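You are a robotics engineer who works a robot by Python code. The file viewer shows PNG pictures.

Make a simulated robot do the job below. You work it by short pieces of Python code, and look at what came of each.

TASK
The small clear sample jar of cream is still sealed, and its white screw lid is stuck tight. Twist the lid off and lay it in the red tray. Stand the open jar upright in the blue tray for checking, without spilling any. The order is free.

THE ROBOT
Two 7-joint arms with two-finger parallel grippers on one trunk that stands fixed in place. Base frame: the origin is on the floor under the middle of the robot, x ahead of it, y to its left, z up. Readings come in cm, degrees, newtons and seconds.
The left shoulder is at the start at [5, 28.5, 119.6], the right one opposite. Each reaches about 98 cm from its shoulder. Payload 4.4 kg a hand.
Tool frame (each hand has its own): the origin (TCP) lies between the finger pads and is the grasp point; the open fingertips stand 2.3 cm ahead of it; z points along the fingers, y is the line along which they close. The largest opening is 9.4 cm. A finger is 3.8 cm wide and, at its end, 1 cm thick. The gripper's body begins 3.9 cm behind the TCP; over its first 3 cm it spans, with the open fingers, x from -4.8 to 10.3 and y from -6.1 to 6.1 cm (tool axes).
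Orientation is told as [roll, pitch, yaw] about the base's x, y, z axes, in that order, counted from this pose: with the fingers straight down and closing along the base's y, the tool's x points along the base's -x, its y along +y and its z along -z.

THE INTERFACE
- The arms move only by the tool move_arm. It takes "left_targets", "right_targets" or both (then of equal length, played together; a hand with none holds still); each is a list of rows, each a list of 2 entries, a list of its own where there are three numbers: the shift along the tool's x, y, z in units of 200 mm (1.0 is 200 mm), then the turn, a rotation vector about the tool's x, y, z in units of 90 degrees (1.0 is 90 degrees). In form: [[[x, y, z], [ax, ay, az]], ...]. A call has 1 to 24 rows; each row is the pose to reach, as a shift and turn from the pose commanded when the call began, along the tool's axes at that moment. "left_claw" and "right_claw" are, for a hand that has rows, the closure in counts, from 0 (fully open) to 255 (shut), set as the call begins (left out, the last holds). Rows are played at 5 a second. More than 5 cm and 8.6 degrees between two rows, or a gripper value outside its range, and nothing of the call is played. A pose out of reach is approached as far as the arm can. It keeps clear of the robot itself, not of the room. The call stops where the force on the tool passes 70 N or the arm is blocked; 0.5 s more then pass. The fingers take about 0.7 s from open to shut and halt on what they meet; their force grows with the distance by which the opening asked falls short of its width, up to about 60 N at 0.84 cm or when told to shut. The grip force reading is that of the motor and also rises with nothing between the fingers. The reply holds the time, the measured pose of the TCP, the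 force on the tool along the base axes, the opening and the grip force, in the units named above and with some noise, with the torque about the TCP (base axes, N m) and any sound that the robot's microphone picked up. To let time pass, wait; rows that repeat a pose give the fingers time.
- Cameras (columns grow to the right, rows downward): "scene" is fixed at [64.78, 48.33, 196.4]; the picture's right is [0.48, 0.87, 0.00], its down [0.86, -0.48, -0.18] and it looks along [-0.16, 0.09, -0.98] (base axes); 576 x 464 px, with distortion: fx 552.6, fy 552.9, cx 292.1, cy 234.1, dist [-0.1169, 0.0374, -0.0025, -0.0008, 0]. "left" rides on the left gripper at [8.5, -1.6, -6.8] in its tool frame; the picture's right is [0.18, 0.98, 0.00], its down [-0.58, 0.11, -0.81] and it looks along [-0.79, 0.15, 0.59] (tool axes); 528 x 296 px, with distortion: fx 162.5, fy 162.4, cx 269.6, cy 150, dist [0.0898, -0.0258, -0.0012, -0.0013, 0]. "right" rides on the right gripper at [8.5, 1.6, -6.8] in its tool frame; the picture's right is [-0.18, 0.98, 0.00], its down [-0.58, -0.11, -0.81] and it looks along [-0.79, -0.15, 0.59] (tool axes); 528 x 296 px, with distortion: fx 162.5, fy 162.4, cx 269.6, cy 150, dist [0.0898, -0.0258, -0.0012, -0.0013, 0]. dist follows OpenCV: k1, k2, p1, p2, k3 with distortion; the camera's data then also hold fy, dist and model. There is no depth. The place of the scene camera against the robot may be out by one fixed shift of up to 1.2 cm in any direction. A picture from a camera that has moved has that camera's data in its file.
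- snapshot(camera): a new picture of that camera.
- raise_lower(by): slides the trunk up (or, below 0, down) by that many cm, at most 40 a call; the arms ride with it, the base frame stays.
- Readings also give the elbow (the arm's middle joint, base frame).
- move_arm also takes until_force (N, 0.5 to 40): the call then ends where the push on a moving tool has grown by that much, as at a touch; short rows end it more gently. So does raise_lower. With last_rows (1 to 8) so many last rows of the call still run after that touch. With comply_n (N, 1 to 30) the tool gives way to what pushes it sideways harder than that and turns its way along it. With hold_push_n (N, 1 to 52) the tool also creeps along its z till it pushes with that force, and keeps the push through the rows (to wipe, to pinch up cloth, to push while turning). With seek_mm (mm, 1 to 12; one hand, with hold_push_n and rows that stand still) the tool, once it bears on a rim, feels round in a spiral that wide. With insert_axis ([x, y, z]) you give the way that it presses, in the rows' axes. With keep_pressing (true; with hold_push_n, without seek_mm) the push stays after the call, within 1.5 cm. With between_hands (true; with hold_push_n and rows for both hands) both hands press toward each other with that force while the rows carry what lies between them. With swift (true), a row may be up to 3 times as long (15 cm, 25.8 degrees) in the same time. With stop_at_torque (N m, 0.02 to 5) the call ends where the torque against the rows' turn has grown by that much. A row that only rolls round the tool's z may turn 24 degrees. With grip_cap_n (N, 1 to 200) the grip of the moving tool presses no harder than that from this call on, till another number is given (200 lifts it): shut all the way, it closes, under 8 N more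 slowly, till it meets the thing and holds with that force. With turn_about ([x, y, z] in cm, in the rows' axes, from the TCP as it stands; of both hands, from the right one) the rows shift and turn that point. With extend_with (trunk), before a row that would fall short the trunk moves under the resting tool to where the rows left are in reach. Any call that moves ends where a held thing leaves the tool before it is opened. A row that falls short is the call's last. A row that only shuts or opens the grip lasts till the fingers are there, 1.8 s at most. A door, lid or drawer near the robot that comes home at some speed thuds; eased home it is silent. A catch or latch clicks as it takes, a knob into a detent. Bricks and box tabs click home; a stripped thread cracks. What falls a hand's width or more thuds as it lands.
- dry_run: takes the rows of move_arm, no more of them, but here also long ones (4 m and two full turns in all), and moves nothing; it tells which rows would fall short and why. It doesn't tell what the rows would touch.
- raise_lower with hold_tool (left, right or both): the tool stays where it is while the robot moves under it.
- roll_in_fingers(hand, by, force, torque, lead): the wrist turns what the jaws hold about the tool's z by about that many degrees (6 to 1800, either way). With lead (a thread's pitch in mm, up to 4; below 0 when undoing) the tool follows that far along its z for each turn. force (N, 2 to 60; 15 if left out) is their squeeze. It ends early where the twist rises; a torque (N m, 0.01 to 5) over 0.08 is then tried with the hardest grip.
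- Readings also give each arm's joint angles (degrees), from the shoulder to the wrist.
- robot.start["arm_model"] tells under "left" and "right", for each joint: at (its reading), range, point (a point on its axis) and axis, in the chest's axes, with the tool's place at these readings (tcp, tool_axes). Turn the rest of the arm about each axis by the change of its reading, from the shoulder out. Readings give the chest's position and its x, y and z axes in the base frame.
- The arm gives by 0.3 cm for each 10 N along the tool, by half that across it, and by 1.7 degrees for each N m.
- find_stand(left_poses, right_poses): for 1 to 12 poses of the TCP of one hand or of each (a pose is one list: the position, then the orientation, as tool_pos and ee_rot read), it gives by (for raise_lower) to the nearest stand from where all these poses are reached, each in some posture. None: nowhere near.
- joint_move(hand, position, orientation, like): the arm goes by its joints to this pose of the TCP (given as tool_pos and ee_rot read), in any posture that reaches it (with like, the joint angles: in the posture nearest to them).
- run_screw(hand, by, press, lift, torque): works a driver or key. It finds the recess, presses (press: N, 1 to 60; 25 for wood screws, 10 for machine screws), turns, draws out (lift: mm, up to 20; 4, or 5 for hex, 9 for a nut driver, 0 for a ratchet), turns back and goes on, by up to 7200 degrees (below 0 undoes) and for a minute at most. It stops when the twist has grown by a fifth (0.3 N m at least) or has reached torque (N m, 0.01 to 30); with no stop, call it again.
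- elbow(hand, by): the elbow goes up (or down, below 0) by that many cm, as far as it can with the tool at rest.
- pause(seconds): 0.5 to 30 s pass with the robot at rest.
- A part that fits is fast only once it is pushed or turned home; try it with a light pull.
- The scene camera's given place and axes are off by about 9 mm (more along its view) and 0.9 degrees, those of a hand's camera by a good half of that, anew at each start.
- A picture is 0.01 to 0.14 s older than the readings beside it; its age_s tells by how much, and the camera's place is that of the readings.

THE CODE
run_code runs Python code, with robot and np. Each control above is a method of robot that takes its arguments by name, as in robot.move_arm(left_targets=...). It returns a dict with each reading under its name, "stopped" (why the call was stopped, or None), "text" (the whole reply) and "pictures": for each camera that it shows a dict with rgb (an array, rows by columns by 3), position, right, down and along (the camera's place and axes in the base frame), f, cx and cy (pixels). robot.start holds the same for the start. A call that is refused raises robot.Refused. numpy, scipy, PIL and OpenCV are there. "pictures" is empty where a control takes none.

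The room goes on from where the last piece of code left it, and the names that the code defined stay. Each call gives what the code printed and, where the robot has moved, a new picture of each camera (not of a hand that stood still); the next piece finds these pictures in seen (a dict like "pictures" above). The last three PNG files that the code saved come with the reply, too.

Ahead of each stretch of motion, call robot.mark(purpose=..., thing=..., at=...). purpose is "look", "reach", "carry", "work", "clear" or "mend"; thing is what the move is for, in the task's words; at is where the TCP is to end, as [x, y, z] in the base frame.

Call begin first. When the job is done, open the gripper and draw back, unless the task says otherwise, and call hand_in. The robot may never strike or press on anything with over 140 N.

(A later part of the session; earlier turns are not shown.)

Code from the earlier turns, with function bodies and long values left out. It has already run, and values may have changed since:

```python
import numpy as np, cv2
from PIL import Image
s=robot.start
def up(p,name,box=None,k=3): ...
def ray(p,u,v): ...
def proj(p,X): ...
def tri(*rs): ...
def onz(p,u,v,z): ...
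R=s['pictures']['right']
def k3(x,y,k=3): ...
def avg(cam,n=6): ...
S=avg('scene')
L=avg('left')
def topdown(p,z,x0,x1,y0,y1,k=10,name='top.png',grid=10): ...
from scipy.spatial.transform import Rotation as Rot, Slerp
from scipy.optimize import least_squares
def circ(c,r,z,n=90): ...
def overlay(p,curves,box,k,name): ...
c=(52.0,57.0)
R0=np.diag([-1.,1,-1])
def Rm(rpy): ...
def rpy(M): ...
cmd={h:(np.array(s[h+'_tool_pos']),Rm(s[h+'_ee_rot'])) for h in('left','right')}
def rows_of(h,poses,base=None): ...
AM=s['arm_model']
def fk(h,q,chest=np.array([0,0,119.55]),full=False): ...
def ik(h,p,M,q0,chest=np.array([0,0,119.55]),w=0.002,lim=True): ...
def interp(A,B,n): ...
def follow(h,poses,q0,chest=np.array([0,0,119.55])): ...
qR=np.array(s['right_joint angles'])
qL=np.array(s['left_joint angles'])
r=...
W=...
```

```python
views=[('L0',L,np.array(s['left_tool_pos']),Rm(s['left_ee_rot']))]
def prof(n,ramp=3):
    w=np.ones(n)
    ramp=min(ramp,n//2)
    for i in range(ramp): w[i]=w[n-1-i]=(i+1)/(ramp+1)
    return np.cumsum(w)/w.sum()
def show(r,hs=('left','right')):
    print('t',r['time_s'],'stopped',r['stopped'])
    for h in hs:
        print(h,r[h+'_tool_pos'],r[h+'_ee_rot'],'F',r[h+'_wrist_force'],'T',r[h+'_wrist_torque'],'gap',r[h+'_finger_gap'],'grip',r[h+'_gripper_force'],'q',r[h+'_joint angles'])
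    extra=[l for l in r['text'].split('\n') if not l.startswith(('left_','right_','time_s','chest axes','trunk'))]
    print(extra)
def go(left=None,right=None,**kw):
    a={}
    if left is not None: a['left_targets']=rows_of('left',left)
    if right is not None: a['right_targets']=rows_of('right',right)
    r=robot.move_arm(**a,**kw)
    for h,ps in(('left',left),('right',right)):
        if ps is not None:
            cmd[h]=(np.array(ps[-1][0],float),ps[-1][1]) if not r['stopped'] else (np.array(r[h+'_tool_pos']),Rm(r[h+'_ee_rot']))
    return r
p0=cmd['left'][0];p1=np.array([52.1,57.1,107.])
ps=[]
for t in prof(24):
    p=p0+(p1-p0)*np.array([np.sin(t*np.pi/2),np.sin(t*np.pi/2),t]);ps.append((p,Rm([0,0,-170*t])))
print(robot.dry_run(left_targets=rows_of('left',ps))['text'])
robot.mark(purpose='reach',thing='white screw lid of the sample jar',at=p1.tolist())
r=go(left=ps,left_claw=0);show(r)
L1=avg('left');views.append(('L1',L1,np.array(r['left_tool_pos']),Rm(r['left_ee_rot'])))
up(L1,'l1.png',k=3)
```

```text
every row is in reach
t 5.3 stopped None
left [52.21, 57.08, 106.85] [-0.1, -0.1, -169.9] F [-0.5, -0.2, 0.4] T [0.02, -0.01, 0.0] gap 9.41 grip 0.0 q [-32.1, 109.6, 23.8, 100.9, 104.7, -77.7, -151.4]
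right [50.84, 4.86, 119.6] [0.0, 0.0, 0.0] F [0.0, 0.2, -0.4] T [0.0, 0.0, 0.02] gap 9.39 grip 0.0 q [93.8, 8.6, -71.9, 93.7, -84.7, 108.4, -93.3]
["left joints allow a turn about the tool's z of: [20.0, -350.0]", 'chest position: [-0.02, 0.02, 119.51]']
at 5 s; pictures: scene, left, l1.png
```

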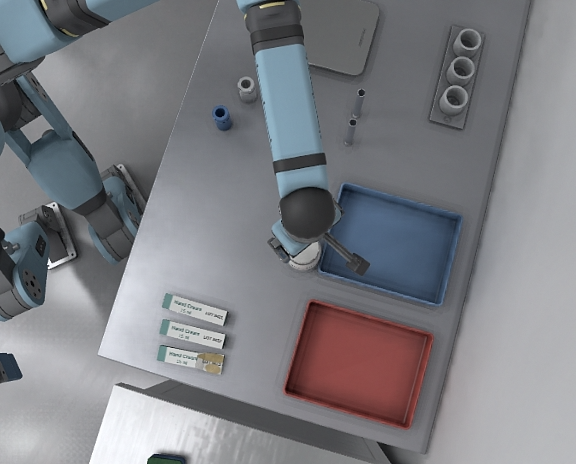

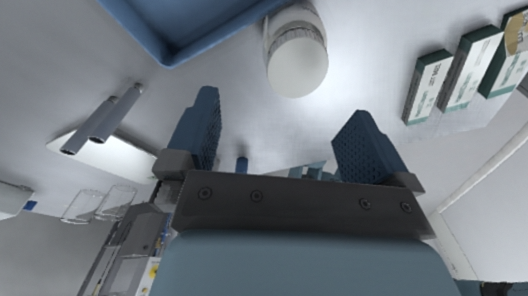

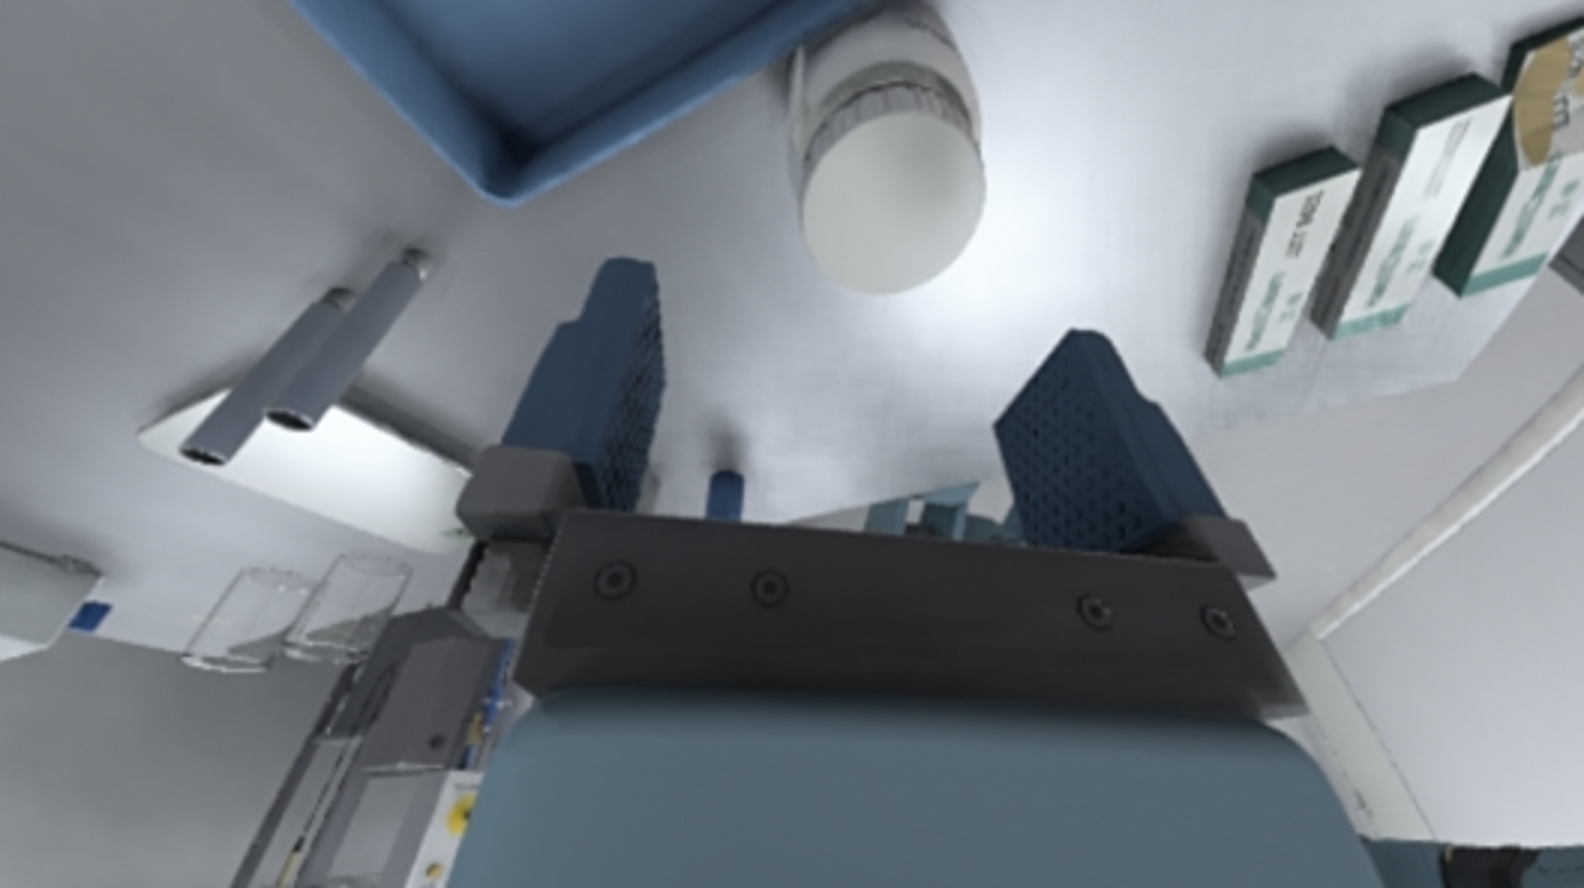

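```python
def gridup(p,name,box,k,step=10,gain=1.0):
    im=np.clip(p['rgb'][box[1]:box[3],box[0]:box[2]].astype(float)*gain,0,255).astype(np.uint8)
    im=np.array(Image.fromarray(im).resize((im.shape[1]*k,im.shape[0]*k),Image.BICUBIC))
    for u in range((box[0]//step+1)*step,box[2],step):
        x=int((u-box[0]+.5)*k);cv2.line(im,(x,0),(x,8),(255,255,0),1);cv2.putText(im,str(u),(x-12,20),0,.4,(255,255,0))
    for v in range((box[1]//step+1)*step,box[3],step):
        y=int((v-box[1]+.5)*k);cv2.line(im,(0,y),(8,y),(255,255,0),1);cv2.putText(im,str(v),(10,y+4),0,.4,(255,255,0))
    Image.fromarray(im).save(name)
gridup(L1,'a.png',(245,0,345,105),9)
gridup(L1,'b.png',(150,75,430,215),5,gain=1.7)
print({k:v for k,v in L1.items() if k!='rgb'})
S1=avg('scene');gridup(S1,'c.png',(250,170,390,290),8,gain=1.3)
```

```text
{'position': array([ 60.26,  60.23, 113.71]), 'right': array([ 0.35, -0.94,  0.  ]), 'down': array([-0.55, -0.21,  0.81]), 'along': array([-0.75, -0.28, -0.59]), 'f': 162.5, 'cx': 269.6, 'cy': 150.0, 'fy': 162.4, 'dist': array([ 0.09, -0.03, -0.  , -0.  ,  0.  ]), 'model': 'radial', 'age_s': 0.042}
at 5 s; pictures: a.png, b.png, c.png
```

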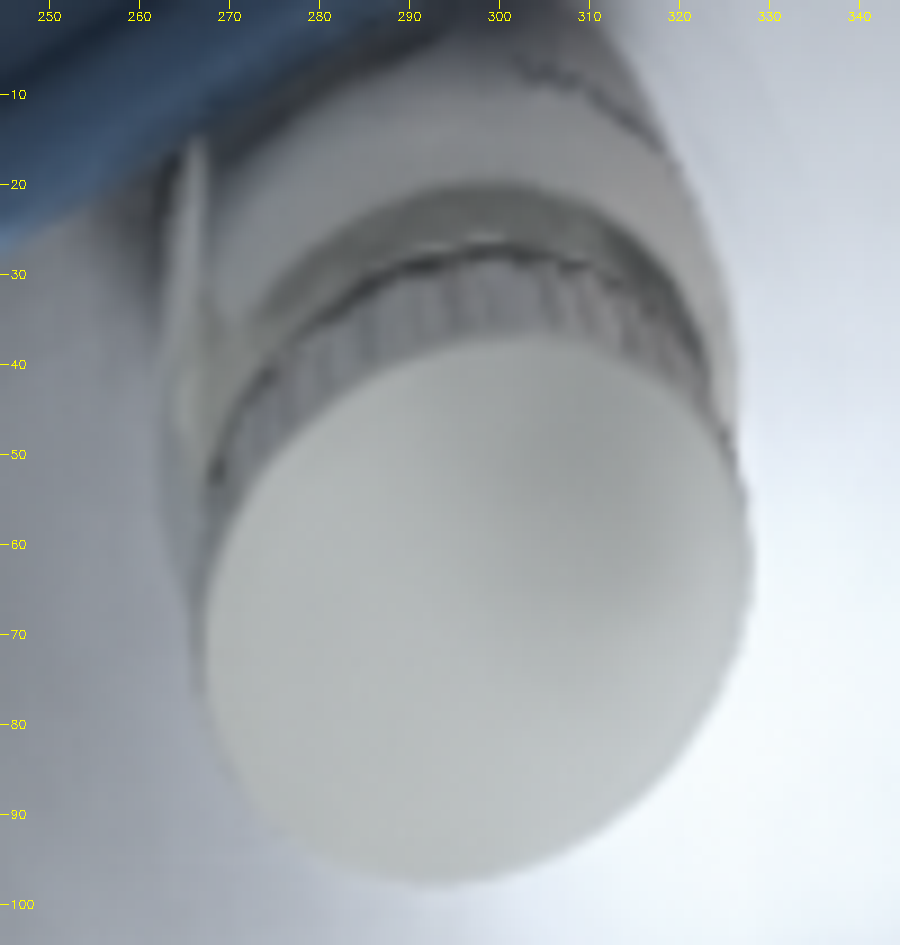

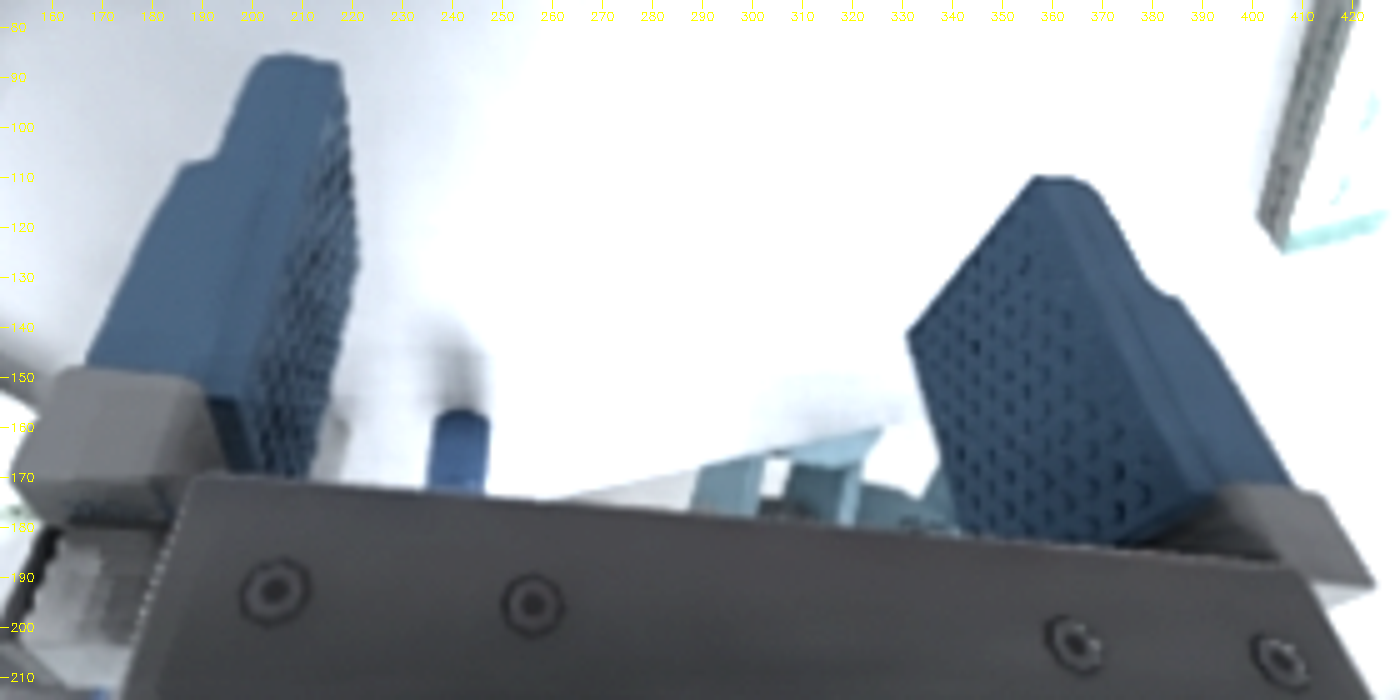

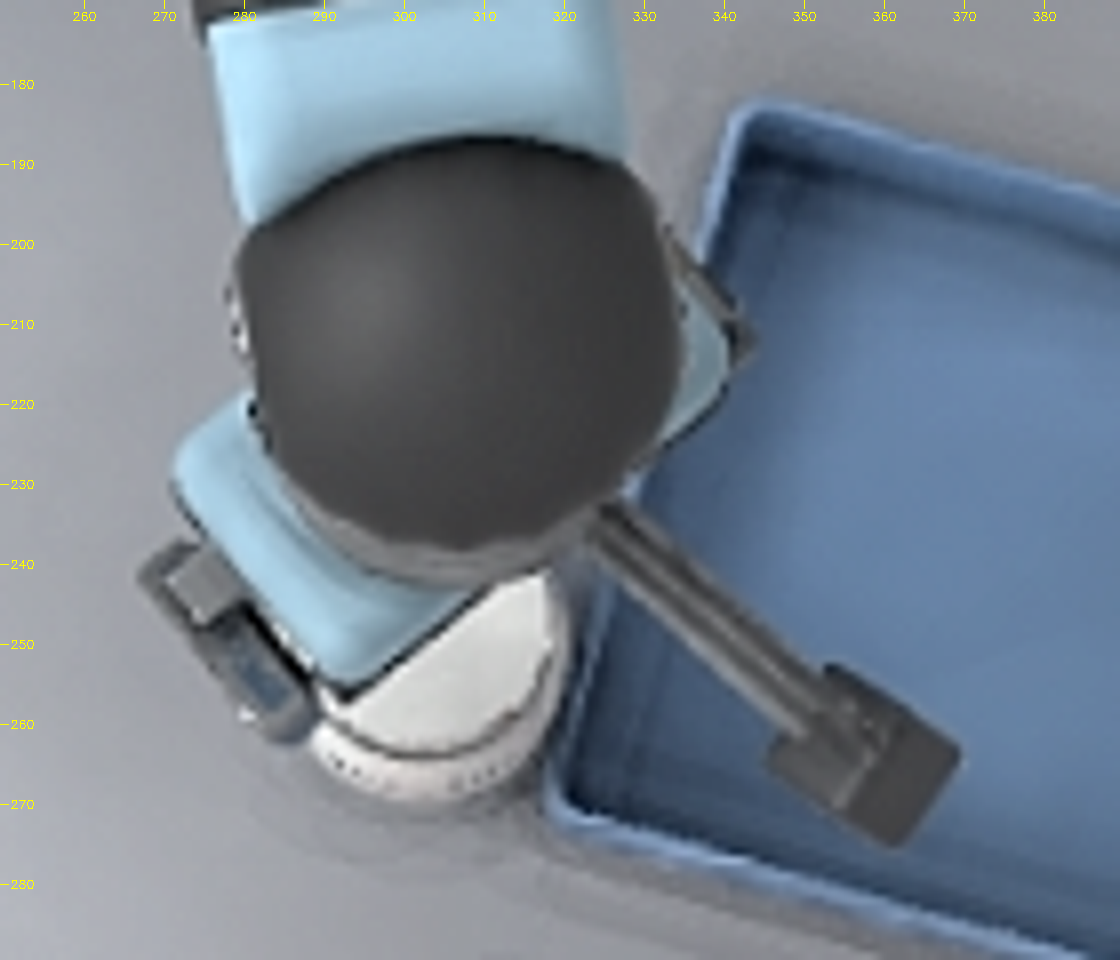

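```python
def z2p(box,k,pts): return np.array([[box[0]+(x+.5)/k-.5,box[1]+(y+.5)/k-.5] for x,y in pts])
lidL1=z2p((245,0),9,[(520,337),(600,350),(680,398),(730,460),(754,560),(742,650),(700,735),(640,803),(560,856),(440,888),(340,868),(260,810),(215,730),(205,640),(225,545),(280,455),(350,390),(430,349)])
lidL0=z2p((230,50),12,[(400,520),(470,535),(530,580),(552,645),(530,710),(470,755),(400,768),(330,755),(275,705),(258,640),(280,578),(335,535)])
lidS=z2p((270,220),12,[(395,136),(480,155),(555,222),(585,320),(560,420),(490,490),(395,515),(300,487),(235,420),(255,200),(320,152)])
lidbotL1=z2p((245,0),9,[(500,247),(420,260),(330,310),(265,375),(218,460),(580,262),(660,305),(700,360)])
labtopL1=z2p((245,0),9,[(490,182),(400,197),(320,245),(260,305),(580,200),(650,245),(695,305)])
feat={ # name: {view:(u,v)}
'tube1':{'S':k3(706,245,2),'L0':k3(1186,148),'L1':k3(290,420)},
'tube2':{'S':k3(723,186,2),'L0':k3(1343,65),'L1':k3(203,456)},
'tube1b':{'S':k3(697,285,2),'L0':k3(1113,70),'L1':k3(415,264)},
'blue1':{'S':k3(688,369,2),'L0':k3(988,205),'L1':k3(505,198)},
'blue2':{'S':k3(883,609,2),'L0':k3(907,440)},
'red2':{'S':k3(866,669,2),'L0':k3(863,457)},
'red3':{'S':k3(818,855,2),'L0':k3(760,496)},
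'tcorner':{'S':k3(196,710,2),'L0':k3(141,91)},
'screw':{'S':k3(894,238,2),'L0':k3(1301,211)},
'ring':{'S':k3(908,197,2),'L0':k3(1391,203)},
'box1a':{'S':k3(331,587,2),'L0':k3(397,103),'L1':k3(1222,376)},
'box1b':{'S':k3(455,623,2),'L0':k3(573,247),'L1':k3(1276,195)},
'box1c':{'S':k3(447,651,2),'L0':k3(556,268),'L1':k3(1359,169)},
'box2c':{'S':k3(444,697,2),'L0':k3(537,301),'L1':k3(1510,95)},
}
def mount_of(p,tp,tM):
    return tM.T@(p['position']-tp),tM.T@np.stack([p['right'],p['down'],p['along']],1)
mL=mount_of(*views[0][1:]);print(mL,mount_of(*views[1][1:]))
mL=(np.array([8.5,-1.6,-6.8]),mL[1])
def camfrom(p,pos,C):
    q=dict(p);q['position']=pos;q['right'],q['down'],q['along']=C.T;return q
def adj(p,d):
    C=np.stack([p['right'],p['down'],p['along']],1)
    return camfrom(p,p['position']+d[:3],Rot.from_rotvec(d[3:6],degrees=True).as_matrix()@C)
def handcam(p,m,d,tp,tM):
    return camfrom(p,tp+tM@(m[0]+d[:3]),tM@Rot.from_rotvec(d[3:6],degrees=True).as_matrix()@m[1])
fing=np.array([(217.7,87),(221.3,127),(356.5,109.7),(331,141.3)]);scr=np.array([(204.3,193),(256,195.7),(364.5,203.3),(405.7,206.7)])
names=list(feat)
X0=np.array([tri(*[ray({'S':S,'L0':L,'L1':L1}[v],*uv) for v,uv in feat[n].items()])[0] for n in names])
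def circres(cam,pts,c,rad,z):
    out=[]
    for u,v in pts:
        X=onz(cam,u,v,z);out.append((np.linalg.norm(X[:2]-c)-rad)*cam['f']/np.linalg.norm(X-cam['position']))
    return out
def res(x):
    dS,dL=x[:6],x[6:12];cx,cy,zt,rad=x[12:16];a,zt2,sx,sz,b1,b2=x[16:22];X=x[22:].reshape(-1,3)
    cams={'S':adj(S,dS),'L0':handcam(L,mL,dL,*views[0][2:]),'L1':handcam(L,mL,dL,*views[1][2:])}
    o=list(dS[:3]/.7)+list(dS[3:]/.6)+list(dL[:3]/.35)+list(dL[3:]/.35)
    for n,P in zip(names,X):
        for v,uv in feat[n].items(): o+=list((proj(cams[v],P)[0]-uv)/.8)
    for v,pts in(('S',lidS),('L0',lidL0),('L1',lidL1)): o+=list(np.array(circres(cams[v],pts,[cx,cy],rad,zt))/.6)
    T=handcam(L,mL,dL,np.zeros(3),np.eye(3))
    o+=list((proj(T,[[a,-4.7,zt2],[-a,-4.7,zt2],[a,4.7,zt2],[-a,4.7,zt2]])-fing).ravel()/1.)
    o+=list((proj(T,[[sx,-b1,sz],[sx,-b2,sz],[sx,b2,sz],[sx,b1,sz]])-scr).ravel()/.5)
    o+=[(zt2-2.3)/.08,(a-1.7)/.4]
    return np.array(o)
x0=np.r_[np.zeros(12),52.1,57.1,99.8,2.75,1.7,2.3,2,-4.5,4,2,X0.ravel()]
sol=least_squares(res,x0,loss='soft_l1');x=sol.x
sd=np.sqrt(np.diag(np.linalg.inv(sol.jac.T@sol.jac)))
print('dS',x[:6],'dL',x[6:12],sd[6:12]);print('lid',x[12:16],sd[12:16]);print('fing',x[16:22]);print(dict(zip(names,x[22:].reshape(-1,3).round(1).tolist())))
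print(sol.fun.round(1))
dS,dL=x[:6].copy(),x[6:12].copy()
C1=handcam(L1,mL,dL,*views[1][2:]);C0=handcam(L,mL,dL,*views[0][2:]);Sc=adj(S,dS)
lid=x[12:16].copy()
print('lid bottom',least_squares(lambda z:circres(C1,lidbotL1,lid[:2],lid[3],z[0]),[98]).x)
print('label top',least_squares(lambda z:circres(C1,labtopL1,lid[:2],z[1],z[0]),[97,3.2]).x)
```

```text
(array([ 8.52, -1.61, -6.81]), array([[ 0.18, -0.58, -0.79],
       [ 0.98,  0.11,  0.15],
       [ 0.  , -0.81,  0.59]])) (array([ 8.47, -1.7 , -6.87]), array([[ 0.18, -0.58, -0.79],
       [ 0.98,  0.11,  0.15],
       [-0.  , -0.81,  0.59]]))
dS [ 0.55 -0.11 -0.6  -0.91 -0.35 -0.01] dL [-0.22 -1.07 -0.15 -0.11  0.23  0.28] [0.09 0.08 0.11 0.11 0.22 0.25]
lid [53.14 55.91 98.8   2.77] [0.05 0.05 0.15 0.02]
fing [ 1.8   2.3   2.56 -4.77  3.88  2.12]
{'tube1': [38.0, 74.8, 100.7], 'tube2': [33.7, 79.1, 100.7], 'tube1b': [38.0, 74.9, 90.0], 'blue1': [45.7, 69.1, 93.2], 'blue2': [74.6, 73.7, 92.4], 'red2': [78.5, 69.4, 92.8], 'red3': [90.9, 57.0, 92.6], 'tcorner': [51.2, 11.7, 89.3], 'screw': [43.6, 94.7, 90.7], 'ring': [41.1, 97.1, 93.6], 'box1a': [47.6, 29.4, 91.5], 'box1b': [56.1, 38.0, 91.4], 'box1c': [58.0, 36.3, 91.7], 'box2c': [61.7, 34.0, 91.7]}
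[ 0.8 -0.2 -0.9 -1.5 -0.6 -0.  -0.6 -3.  -0.4 -0.3  0.7  0.8  0.1  0.4
 -0.  -0.2 -0.1  0.1  0.2  0.1 -0.5 -0.5 -0.3  0.2 -0.4 -0.5  1.   0.8
  0.6 -0.4 -0.4 -0.5 -1.7 -0.1 -0.5 -0.1 -0.1  0.1  0.4  0.  -0.3  0.2
  1.1  0.1 -0.1  0.1  0.4  0.1 -0.7 -0.2  0.4  0.1 -0.1  0.4  0.4  0.
  0.1 -0.6 -0.4  0.   1.   0.6 -0.  -0.6  0.1  0.5 -0.3  0.4 -0.1  0.9
 -0.4 -0.   0.2 -0.5 -0.7  0.   0.  -0.2  0.3  0.1 -0.1 -0.3  0.1  0.1
  0.4  0.3  0.1 -0.1  0.1  0.4  0.7  0.5  0.3  0.4  0.5  0.3  0.4  0.6
  0.4  0.3  0.2  0.6  1.3  0.6 -0.1 -0.2 -0.1 -0.3 -0.3 -0.4  0.   0.
  0.  -0.4 -0.6 -0.6  0.1 -0.1 -0.2 -0.1 -0.3 -0.2 -0.3 -0.1  0.1  0.7
  0.9  0.6  1.  -0.5 -0.9 -0.1 -0.2  0.3 -0.5 -0.3 -0.4 -0.4  0.5  0.3
  0.6  0.   0.2]
lid bottom [96.87]
label top [96.02  3.  ]
at 5 s; pictures: none, as the robot has not moved
```

```python
def meas(h,n=8):
    P=[];Q=[]
    for _ in range(n):
        r=robot.snapshot(camera=h)
        p=r['pictures'][h] if 'pictures' in r else r
        C=np.stack([p['right'],p['down'],p['along']],1);m=mL if h=='left' else mR
        M=C@m[1].T;P.append(p['position']-M@m[0]);Q.append(M)
    return np.mean(P,0),Rot.from_matrix(Q).mean().as_matrix(),np.std(P,0)
mR=mount_of(R,np.array(s['right_tool_pos']),Rm(s['right_ee_rot']));mR=(np.array([8.5,1.6,-6.8]),mR[1])
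pm,Mm,sd_=meas('left');print(pm,rpy(Mm),sd_)
cmd['left']=(pm,cmd['left'][1])
p0=pm;p1=np.array([53.12,55.93,99.45]);M=cmd['left'][1]
ps=[(p0+(p1-p0)*np.array([min(1,t*1.8),min(1,t*1.8),t]),M) for t in prof(8,2)]
robot.mark(purpose='reach',thing='white screw lid of the sample jar',at=p1.tolist())
r=go(left=ps);show(r,['left'])
L2=avg('left');pm,Mm,_=meas('left');views.append(('L2',L2,pm,Mm));print(pm)
C2=handcam(L2,mL,dL,pm,Mm)
overlay(C2,[circ(lid[:2],lid[3],98.8),circ(lid[:2],lid[3],96.87),circ(lid[:2],3.15,96.0),circ(lid[:2],3.15,89.9)],(190,0,400,210),5,'a.png')
```

```text
[ 52.18  57.16 106.9 ] [   0.05    0.06 -169.93] [0. 0. 0.]
t 7.3 stopped None
left [53.09, 55.84, 99.41] [0.0, -0.1, -169.8] F [-0.8, -0.4, 0.1] T [-0.03, 0.02, 0.02] gap 9.41 grip 0.0 q [-42.5, 112.7, 23.8, 100.5, 103.6, -67.1, -149.4]
["left joints allow a turn about the tool's z of: [20.0, -350.0]", 'chest position: [-0.02, 0.02, 119.51]']
[53.14 55.92 99.59]
at 7 s; pictures: scene, left, a.png
```

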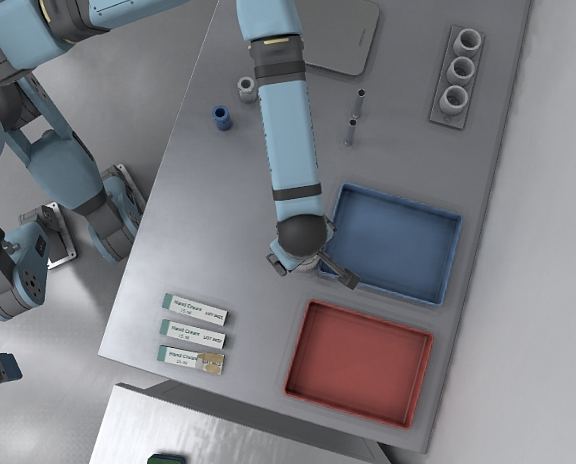

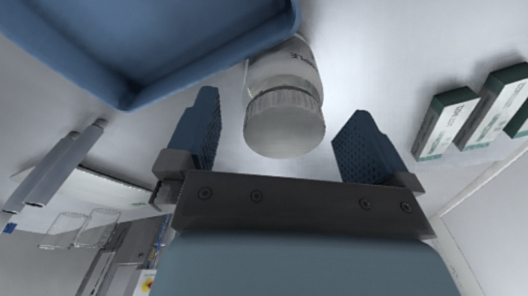

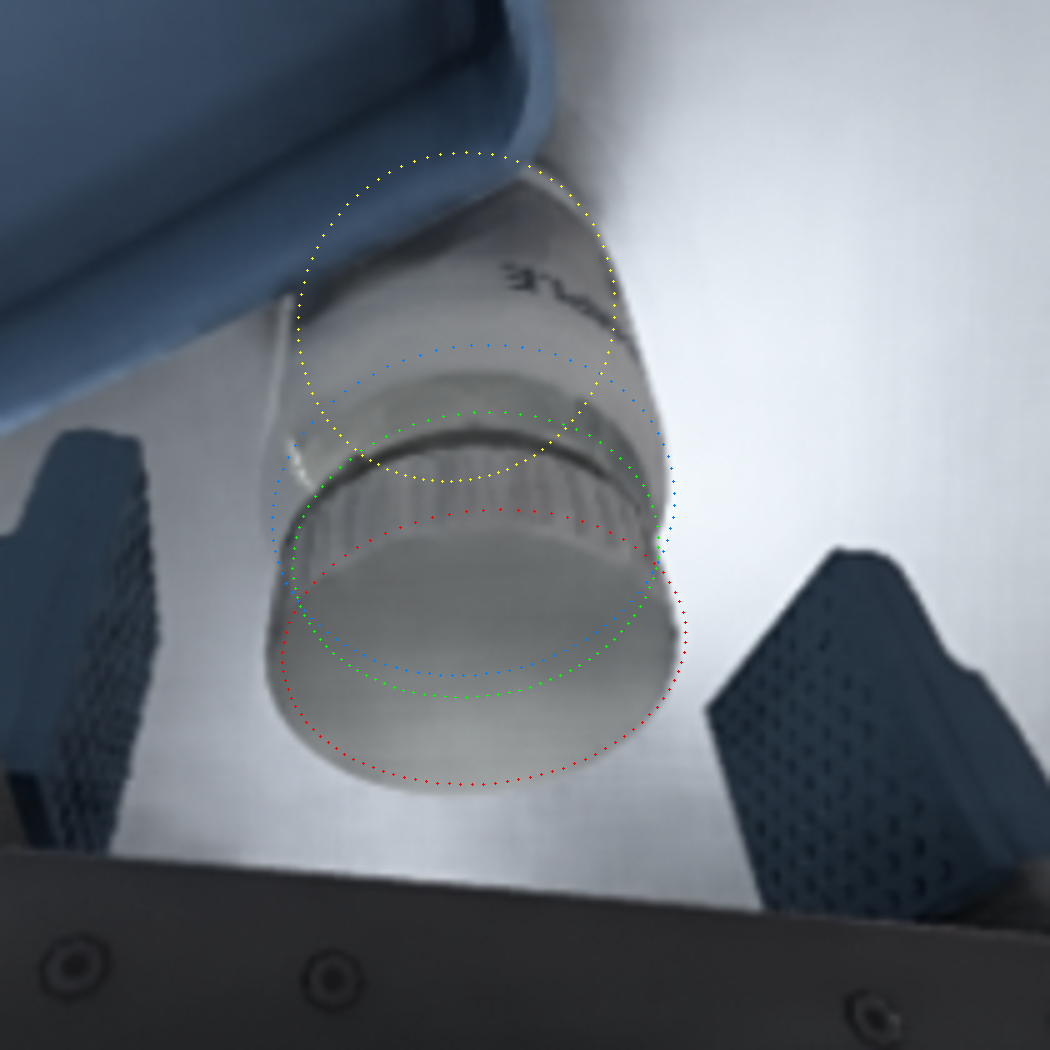

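```python
TL=handcam(L,mL,dL,np.zeros(3),np.eye(3))
lidL2=z2p((190,0),5,[(490,525),(570,535),(630,565),(670,610),(675,650),(650,712),(590,760),(520,787),(440,796),(360,780),(300,742),(268,680),(272,630),(330,570),(410,535)])
lidbL2=z2p((190,0),5,[(475,436),(400,447),(340,477),(295,525),(550,448),(610,480),(645,520)])
f=least_squares(lambda x:circres(TL,lidL2,x[:2],2.77,x[2]),[0,0,.7]);print(f.x,f.fun.round(1))
g=least_squares(lambda x:circres(TL,lidbL2,f.x[:2],2.77,x[0]),[2.5]);print(g.x,g.fun.round(1))
print('lid in base', views[2][2]+views[2][3]@f.x, np.array(r['left_tool_pos'])+views[2][3]@f.x)
overlay(TL|{'rgb':L2['rgb']},[circ(f.x[:2],2.77,f.x[2]),circ(f.x[:2],2.77,g.x[0]),circ(f.x[:2],3.15,3.2),circ(f.x[:2],3.15,9.4)],(190,0,400,210),5,'a.png')
```

```text
[-0.04 -0.19  0.56] [-0.4  0.2  0.3  0.8  0.2 -0.2 -0.8 -0.5  0.4  0.4  0.1 -0.1  0.6 -0.4
 -0.5]
[2.23] [-0.1  0.1  0.1  0.  -0.2  0.1  0.7]
lid in base [53.07 56.09 99.03] [53.02 56.02 98.85]
at 7 s; pictures: a.png
```

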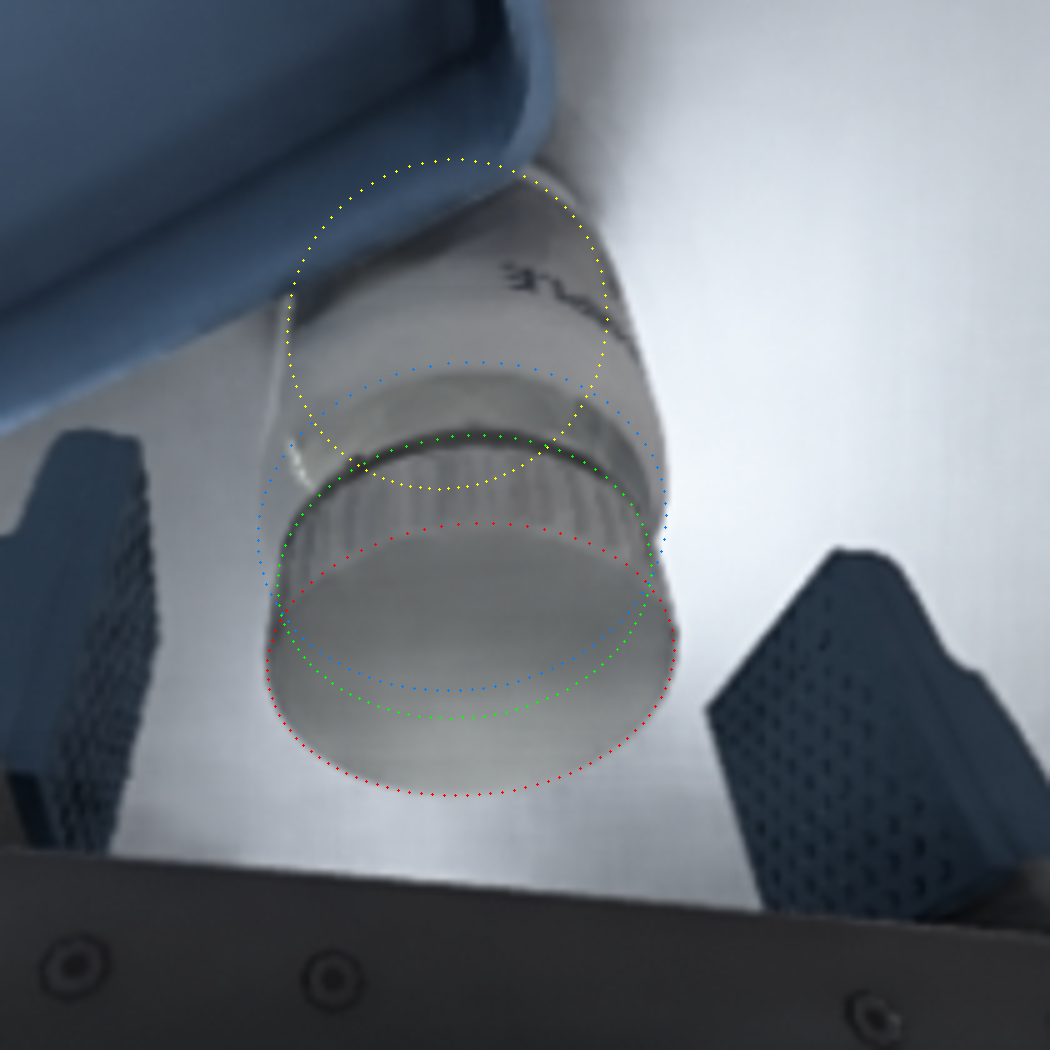

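```python
p,M=cmd['left'];p1=p+M@np.array([-0.03,-0.18,-0.15])
r=go(left=[(p1,M)]*7,left_claw=255,grip_cap_n=30);show(r,['left'])
L3=avg('left',3)
overlay(TL|{'rgb':L3['rgb']},[circ([0,0],2.77,.71),circ([0,0],2.77,2.38)],(190,0,400,210),4,'a.png')
```

```text
t 9.2 stopped None
left [53.19, 56.02, 99.7] [0.0, -0.1, -169.9] F [0.2, 0.4, 0.2] T [0.01, 0.02, 0.0] gap 5.54 grip 29.3 q [-42.2, 112.4, 23.7, 100.4, 103.6, -67.4, -149.7]
["left joints allow a turn about the tool's z of: [20.0, -350.0]", 'chest position: [-0.02, 0.02, 119.51]']
at 9 s; pictures: scene, left, a.png
```

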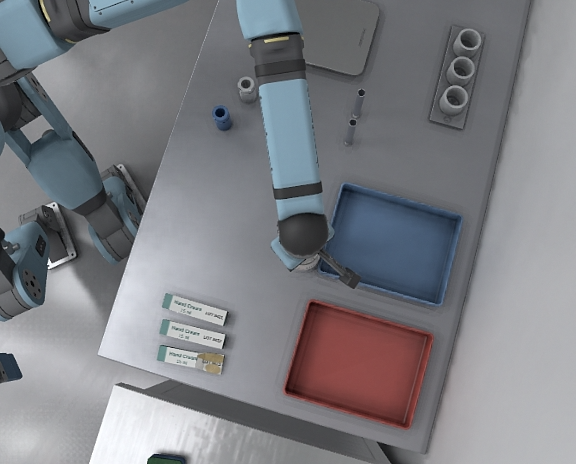

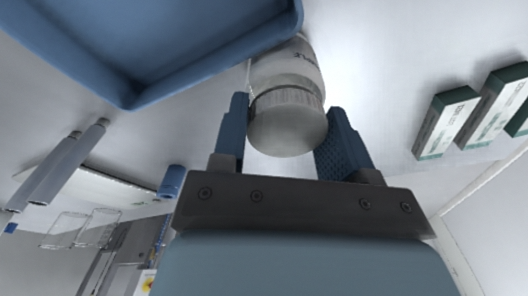

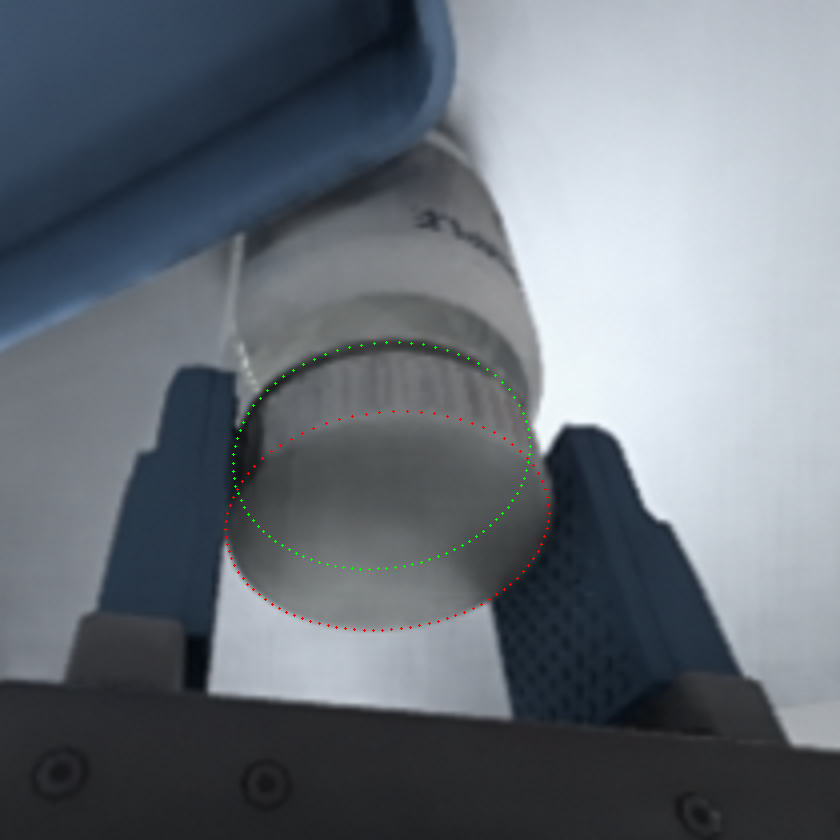

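```python
cmd['left']=(np.array([53.15,56.03,99.65]),cmd['left'][1])
W=np.array([45,38,107.]);aR=62
zR=np.array([np.cos(np.radians(aR)),np.sin(np.radians(aR)),0]);MR=Rm([0,-90,aR])
stand=W-11*zR
qs,e=ik('right',stand,MR,np.array([60,-12,-80,90,-10,-35,58.]),w=0.003);print(qs,e,fk('right',qs,full=True)[2][3])
qg,e=ik('right',W,MR,qs,w=0.003);print(qg,e,fk('right',qg,full=True)[2][3])
for t in np.linspace(0,1,11):
    P,M,pts=fk('right',qR+(qs-qR)*t,full=True)
    print(round(t,1),P,'z',M[:,2],'cam',P+M@np.array([10.3,1.6,-6.8]),'elbow',pts[3])
def bez(P,t):
    P=[np.array(p,float) for p in P]
    while len(P)>1: P=[a+(b-a)*t for a,b in zip(P,P[1:])]
    return P[0]
p0=cmd['left'][0];pW=np.array([45,38,114.3])
carry=[(bez([p0,p0+[-.3,-.4,11],[49,47,114.3],pW],t),Rm([0,0,-170-30*max(0,(t-.2)/.8)])) for t in prof(18,4)]
print(np.array([c[0] for c in carry]))
print(robot.dry_run(left_targets=rows_of('left',carry))['text'])
```

```text
[ 52.38  -4.11 -80.6  107.02 -11.96 -43.68  60.2 ] 0.0005696824710236768 [ 38.27 -23.52  94.33]
[ 55.46 -15.84 -78.93  86.02 -11.99 -34.74  61.55] 0.0007155491098199665 [ 38.06 -15.14  97.27]
0.0 [ 50.92   4.81 119.57] z [-0.  0. -1.] cam [ 40.63   6.42 126.38] elbow [ 46.68 -32.9  122.95]
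0.1 [ 47.3   10.07 116.38] z [-0.19  0.24 -0.95] cam [ 39.11  11.81 125.59] elbow [ 46.9  -31.96 119.9 ]
0.2 [ 43.36  14.78 114.9 ] z [-0.37  0.46 -0.81] cam [ 38.67  16.3  126.33] elbow [ 46.88 -31.02 116.84]
0.3 [ 39.88  18.76 114.89] z [-0.51  0.63 -0.59] cam [ 39.95  19.58 127.31] elbow [ 46.62 -30.08 113.79]
0.4 [ 37.43  21.97 115.82] z [-0.56  0.77 -0.32] cam [ 42.72  21.67 127.08] elbow [ 46.11 -29.14 110.76]
0.5 [ 36.32  24.45 116.96] z [-0.51  0.86 -0.06] cam [ 46.    22.79 124.61] elbow [ 45.37 -28.2  107.79]
0.6 [ 36.5   26.28 117.58] z [-0.37  0.92  0.15] cam [ 48.38  23.25 119.74] elbow [ 44.39 -27.26 104.88]
0.7 [ 37.58  27.56 117.07] z [-0.16  0.95  0.28] cam [ 48.63  23.32 113.21] elbow [ 43.18 -26.32 102.06]
0.8 [ 38.95  28.33 115.09] z [0.08 0.95 0.29] cam [ 46.2   23.21 106.37] elbow [ 41.75 -25.38  99.35]
0.9 [ 39.9   28.59 111.63] z [0.31 0.93 0.19] cam [ 41.4   23.07 100.57] elbow [ 40.11 -24.45  96.77]
1.0 [ 39.84  28.29 107.  ] z [0.47 0.88 0.  ] cam [35.23 23.03 96.7 ] elbow [ 38.27 -23.52  94.33]
[[ 53.13  56.01 100.12]
 [ 53.09  55.93 101.02]
 [ 53.    55.75 102.32]
 [ 52.81  55.38 103.93]
 [ 52.5   54.72 105.75]
 [ 52.1   53.85 107.36]
 [ 51.63  52.81 108.79]
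 [ 51.08  51.6  110.03]
 [ 50.46  50.24 111.1 ]
 [ 49.79  48.75 112.  ]
 [ 49.07  47.14 112.73]
 [ 48.31  45.44 113.32]
 [ 47.52  43.66 113.76]
 [ 46.7   41.81 114.07]
 [ 46.02  40.3  114.22]
 [ 45.51  39.15 114.28]
 [ 45.17  38.39 114.3 ]
 [ 45.    38.   114.3 ]]
every row is in reach
at 9 s; pictures: scene
```

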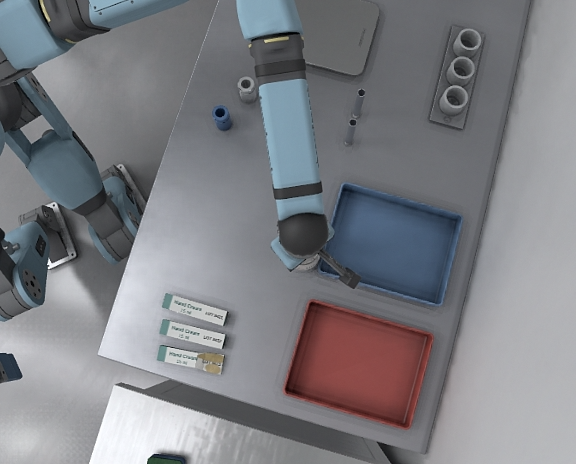

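```python
robot.mark(purpose='reach',thing='body of the sample jar',at=stand.tolist())
r=robot.joint_move(hand='right',position=stand.tolist(),orientation=[0,-90,aR],like=qs.tolist());show(r)
cmd['right']=(stand.copy(),MR)
print(Rm(r['right_ee_rot']).round(3),MR)
ok=not r['stopped'] and np.linalg.norm(np.array(r['right_tool_pos'])-stand)<1
if ok:
    RA=avg('right');viewsR=[('RA',RA)+meas('right',1)[:2]]
    robot.mark(purpose='carry',thing='sample jar, to the right hand',at=pW.tolist())
    r=go(left=carry);show(r)
    RB=avg('right');up(RB,'a.png',k=3)
```

```text
t 13.3 stopped None
left [53.19, 56.03, 99.7] [0.0, -0.1, -169.9] F [0.0, 0.2, -0.4] T [0.0, -0.01, -0.02] gap 5.54 grip 27.7 q [-42.4, 112.1, 24.4, 100.4, 103.3, -68.0, -149.6]
right [39.88, 28.16, 107.02] [30.3, -89.9, 32.0] F [1.0, -0.7, -1.1] T [-0.02, 0.0, -0.01] gap 9.39 grip 0.1 q [79.2, -4.2, -99.9, 107.1, -17.3, -51.0, 96.9]
['chest position: [-0.05, 0.05, 119.32]']
[[-0.   -0.89  0.47]
 [-0.    0.47  0.89]
 [-1.    0.   -0.  ]] [[-0.   -0.88  0.47]
 [-0.    0.47  0.88]
 [-1.    0.   -0.  ]]
t 17.3 stopped None
left [45.01, 37.88, 114.29] [-0.2, 0.0, 160.0] F [0.9, 0.3, 0.0] T [-0.02, 0.03, 0.0] gap 5.54 grip 27.7 q [-27.4, 118.4, 33.8, 123.3, 112.8, -79.2, -154.2]
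right [39.89, 28.16, 107.03] [-40.9, -89.8, 103.0] F [-0.5, 0.4, -0.6] T [0.01, 0.0, 0.0] gap 9.39 grip 0.0 q [79.1, -4.2, -99.9, 107.1, -17.3, -50.9, 96.7]
["left joints allow a turn about the tool's z of: [20.0, -340.0]", 'chest position: [-0.03, 0.03, 119.33]']
at 17 s; pictures: scene, right, left, a.png
```

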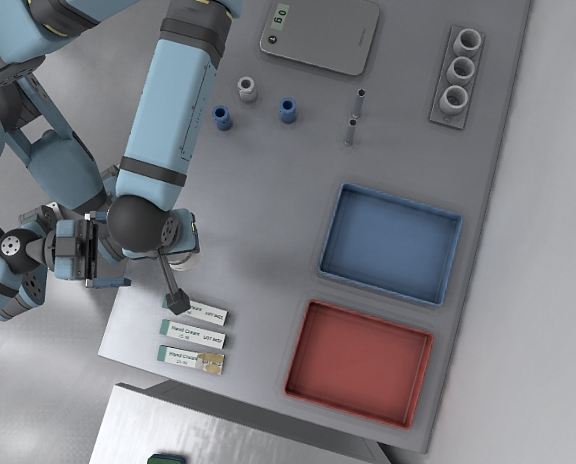

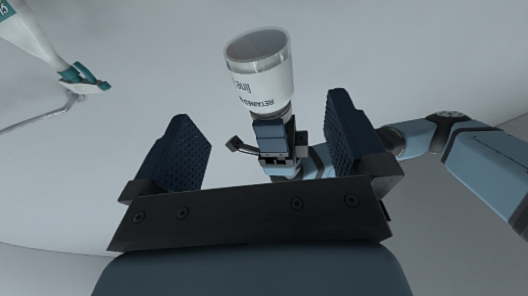

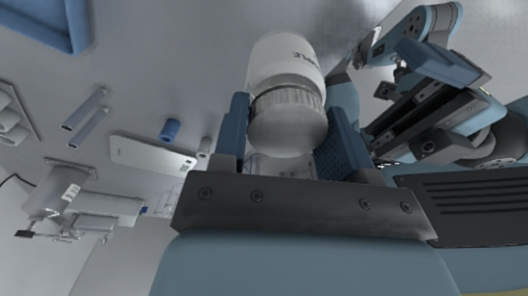

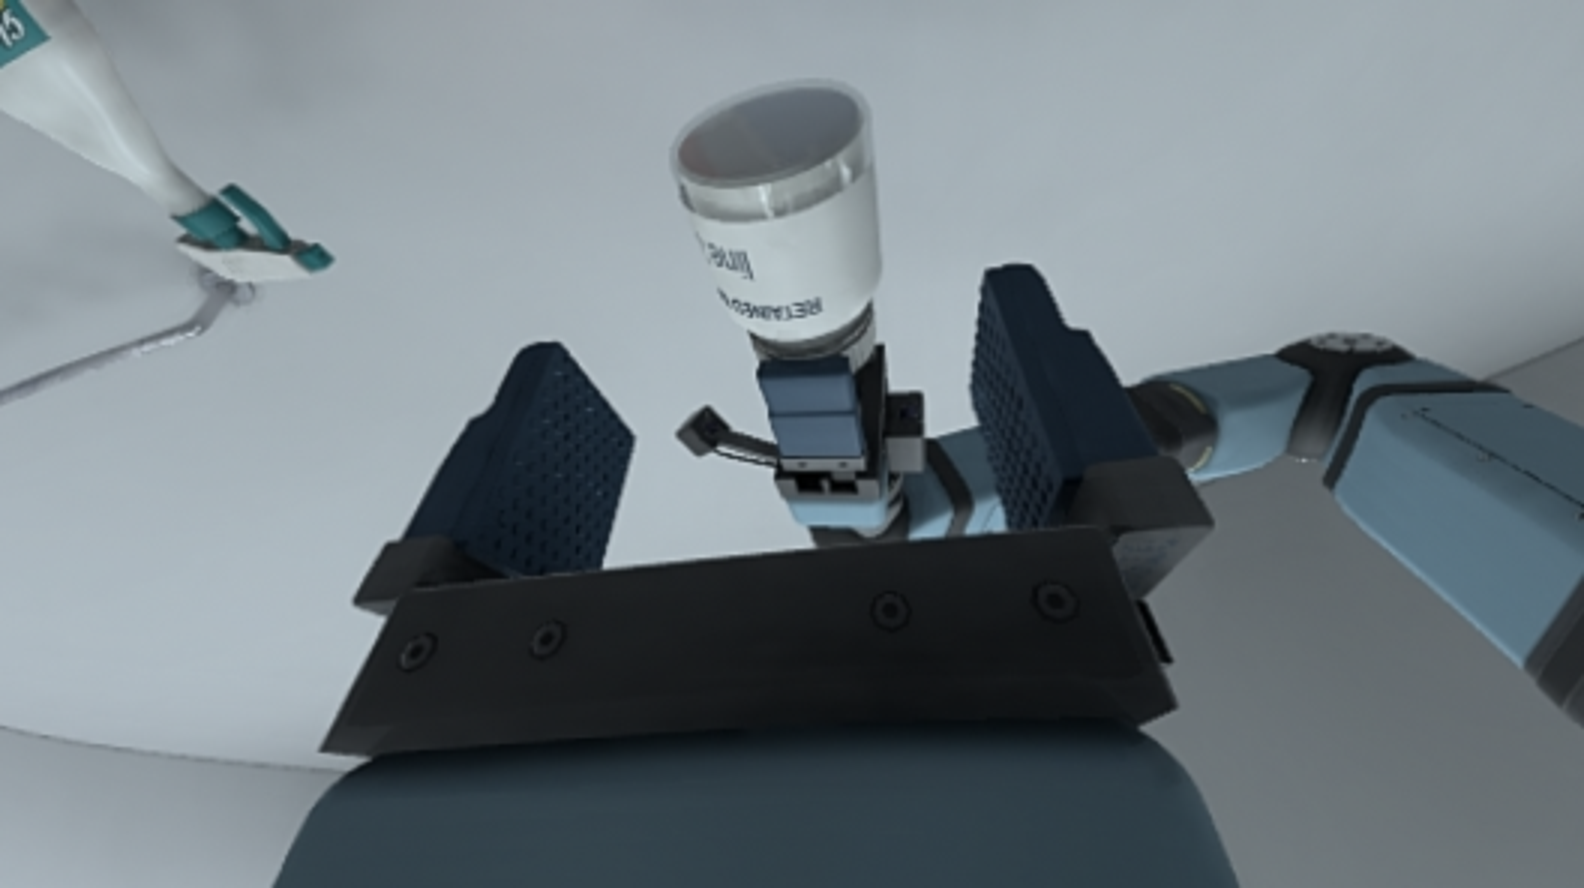

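```python
gridup(RB,'a.png',(210,15,310,135),8,gain=1.2)
gridup(RB,'b.png',(110,80,410,230),5,gain=2.2)
```

```text
at 17 s; pictures: a.png, b.png
```

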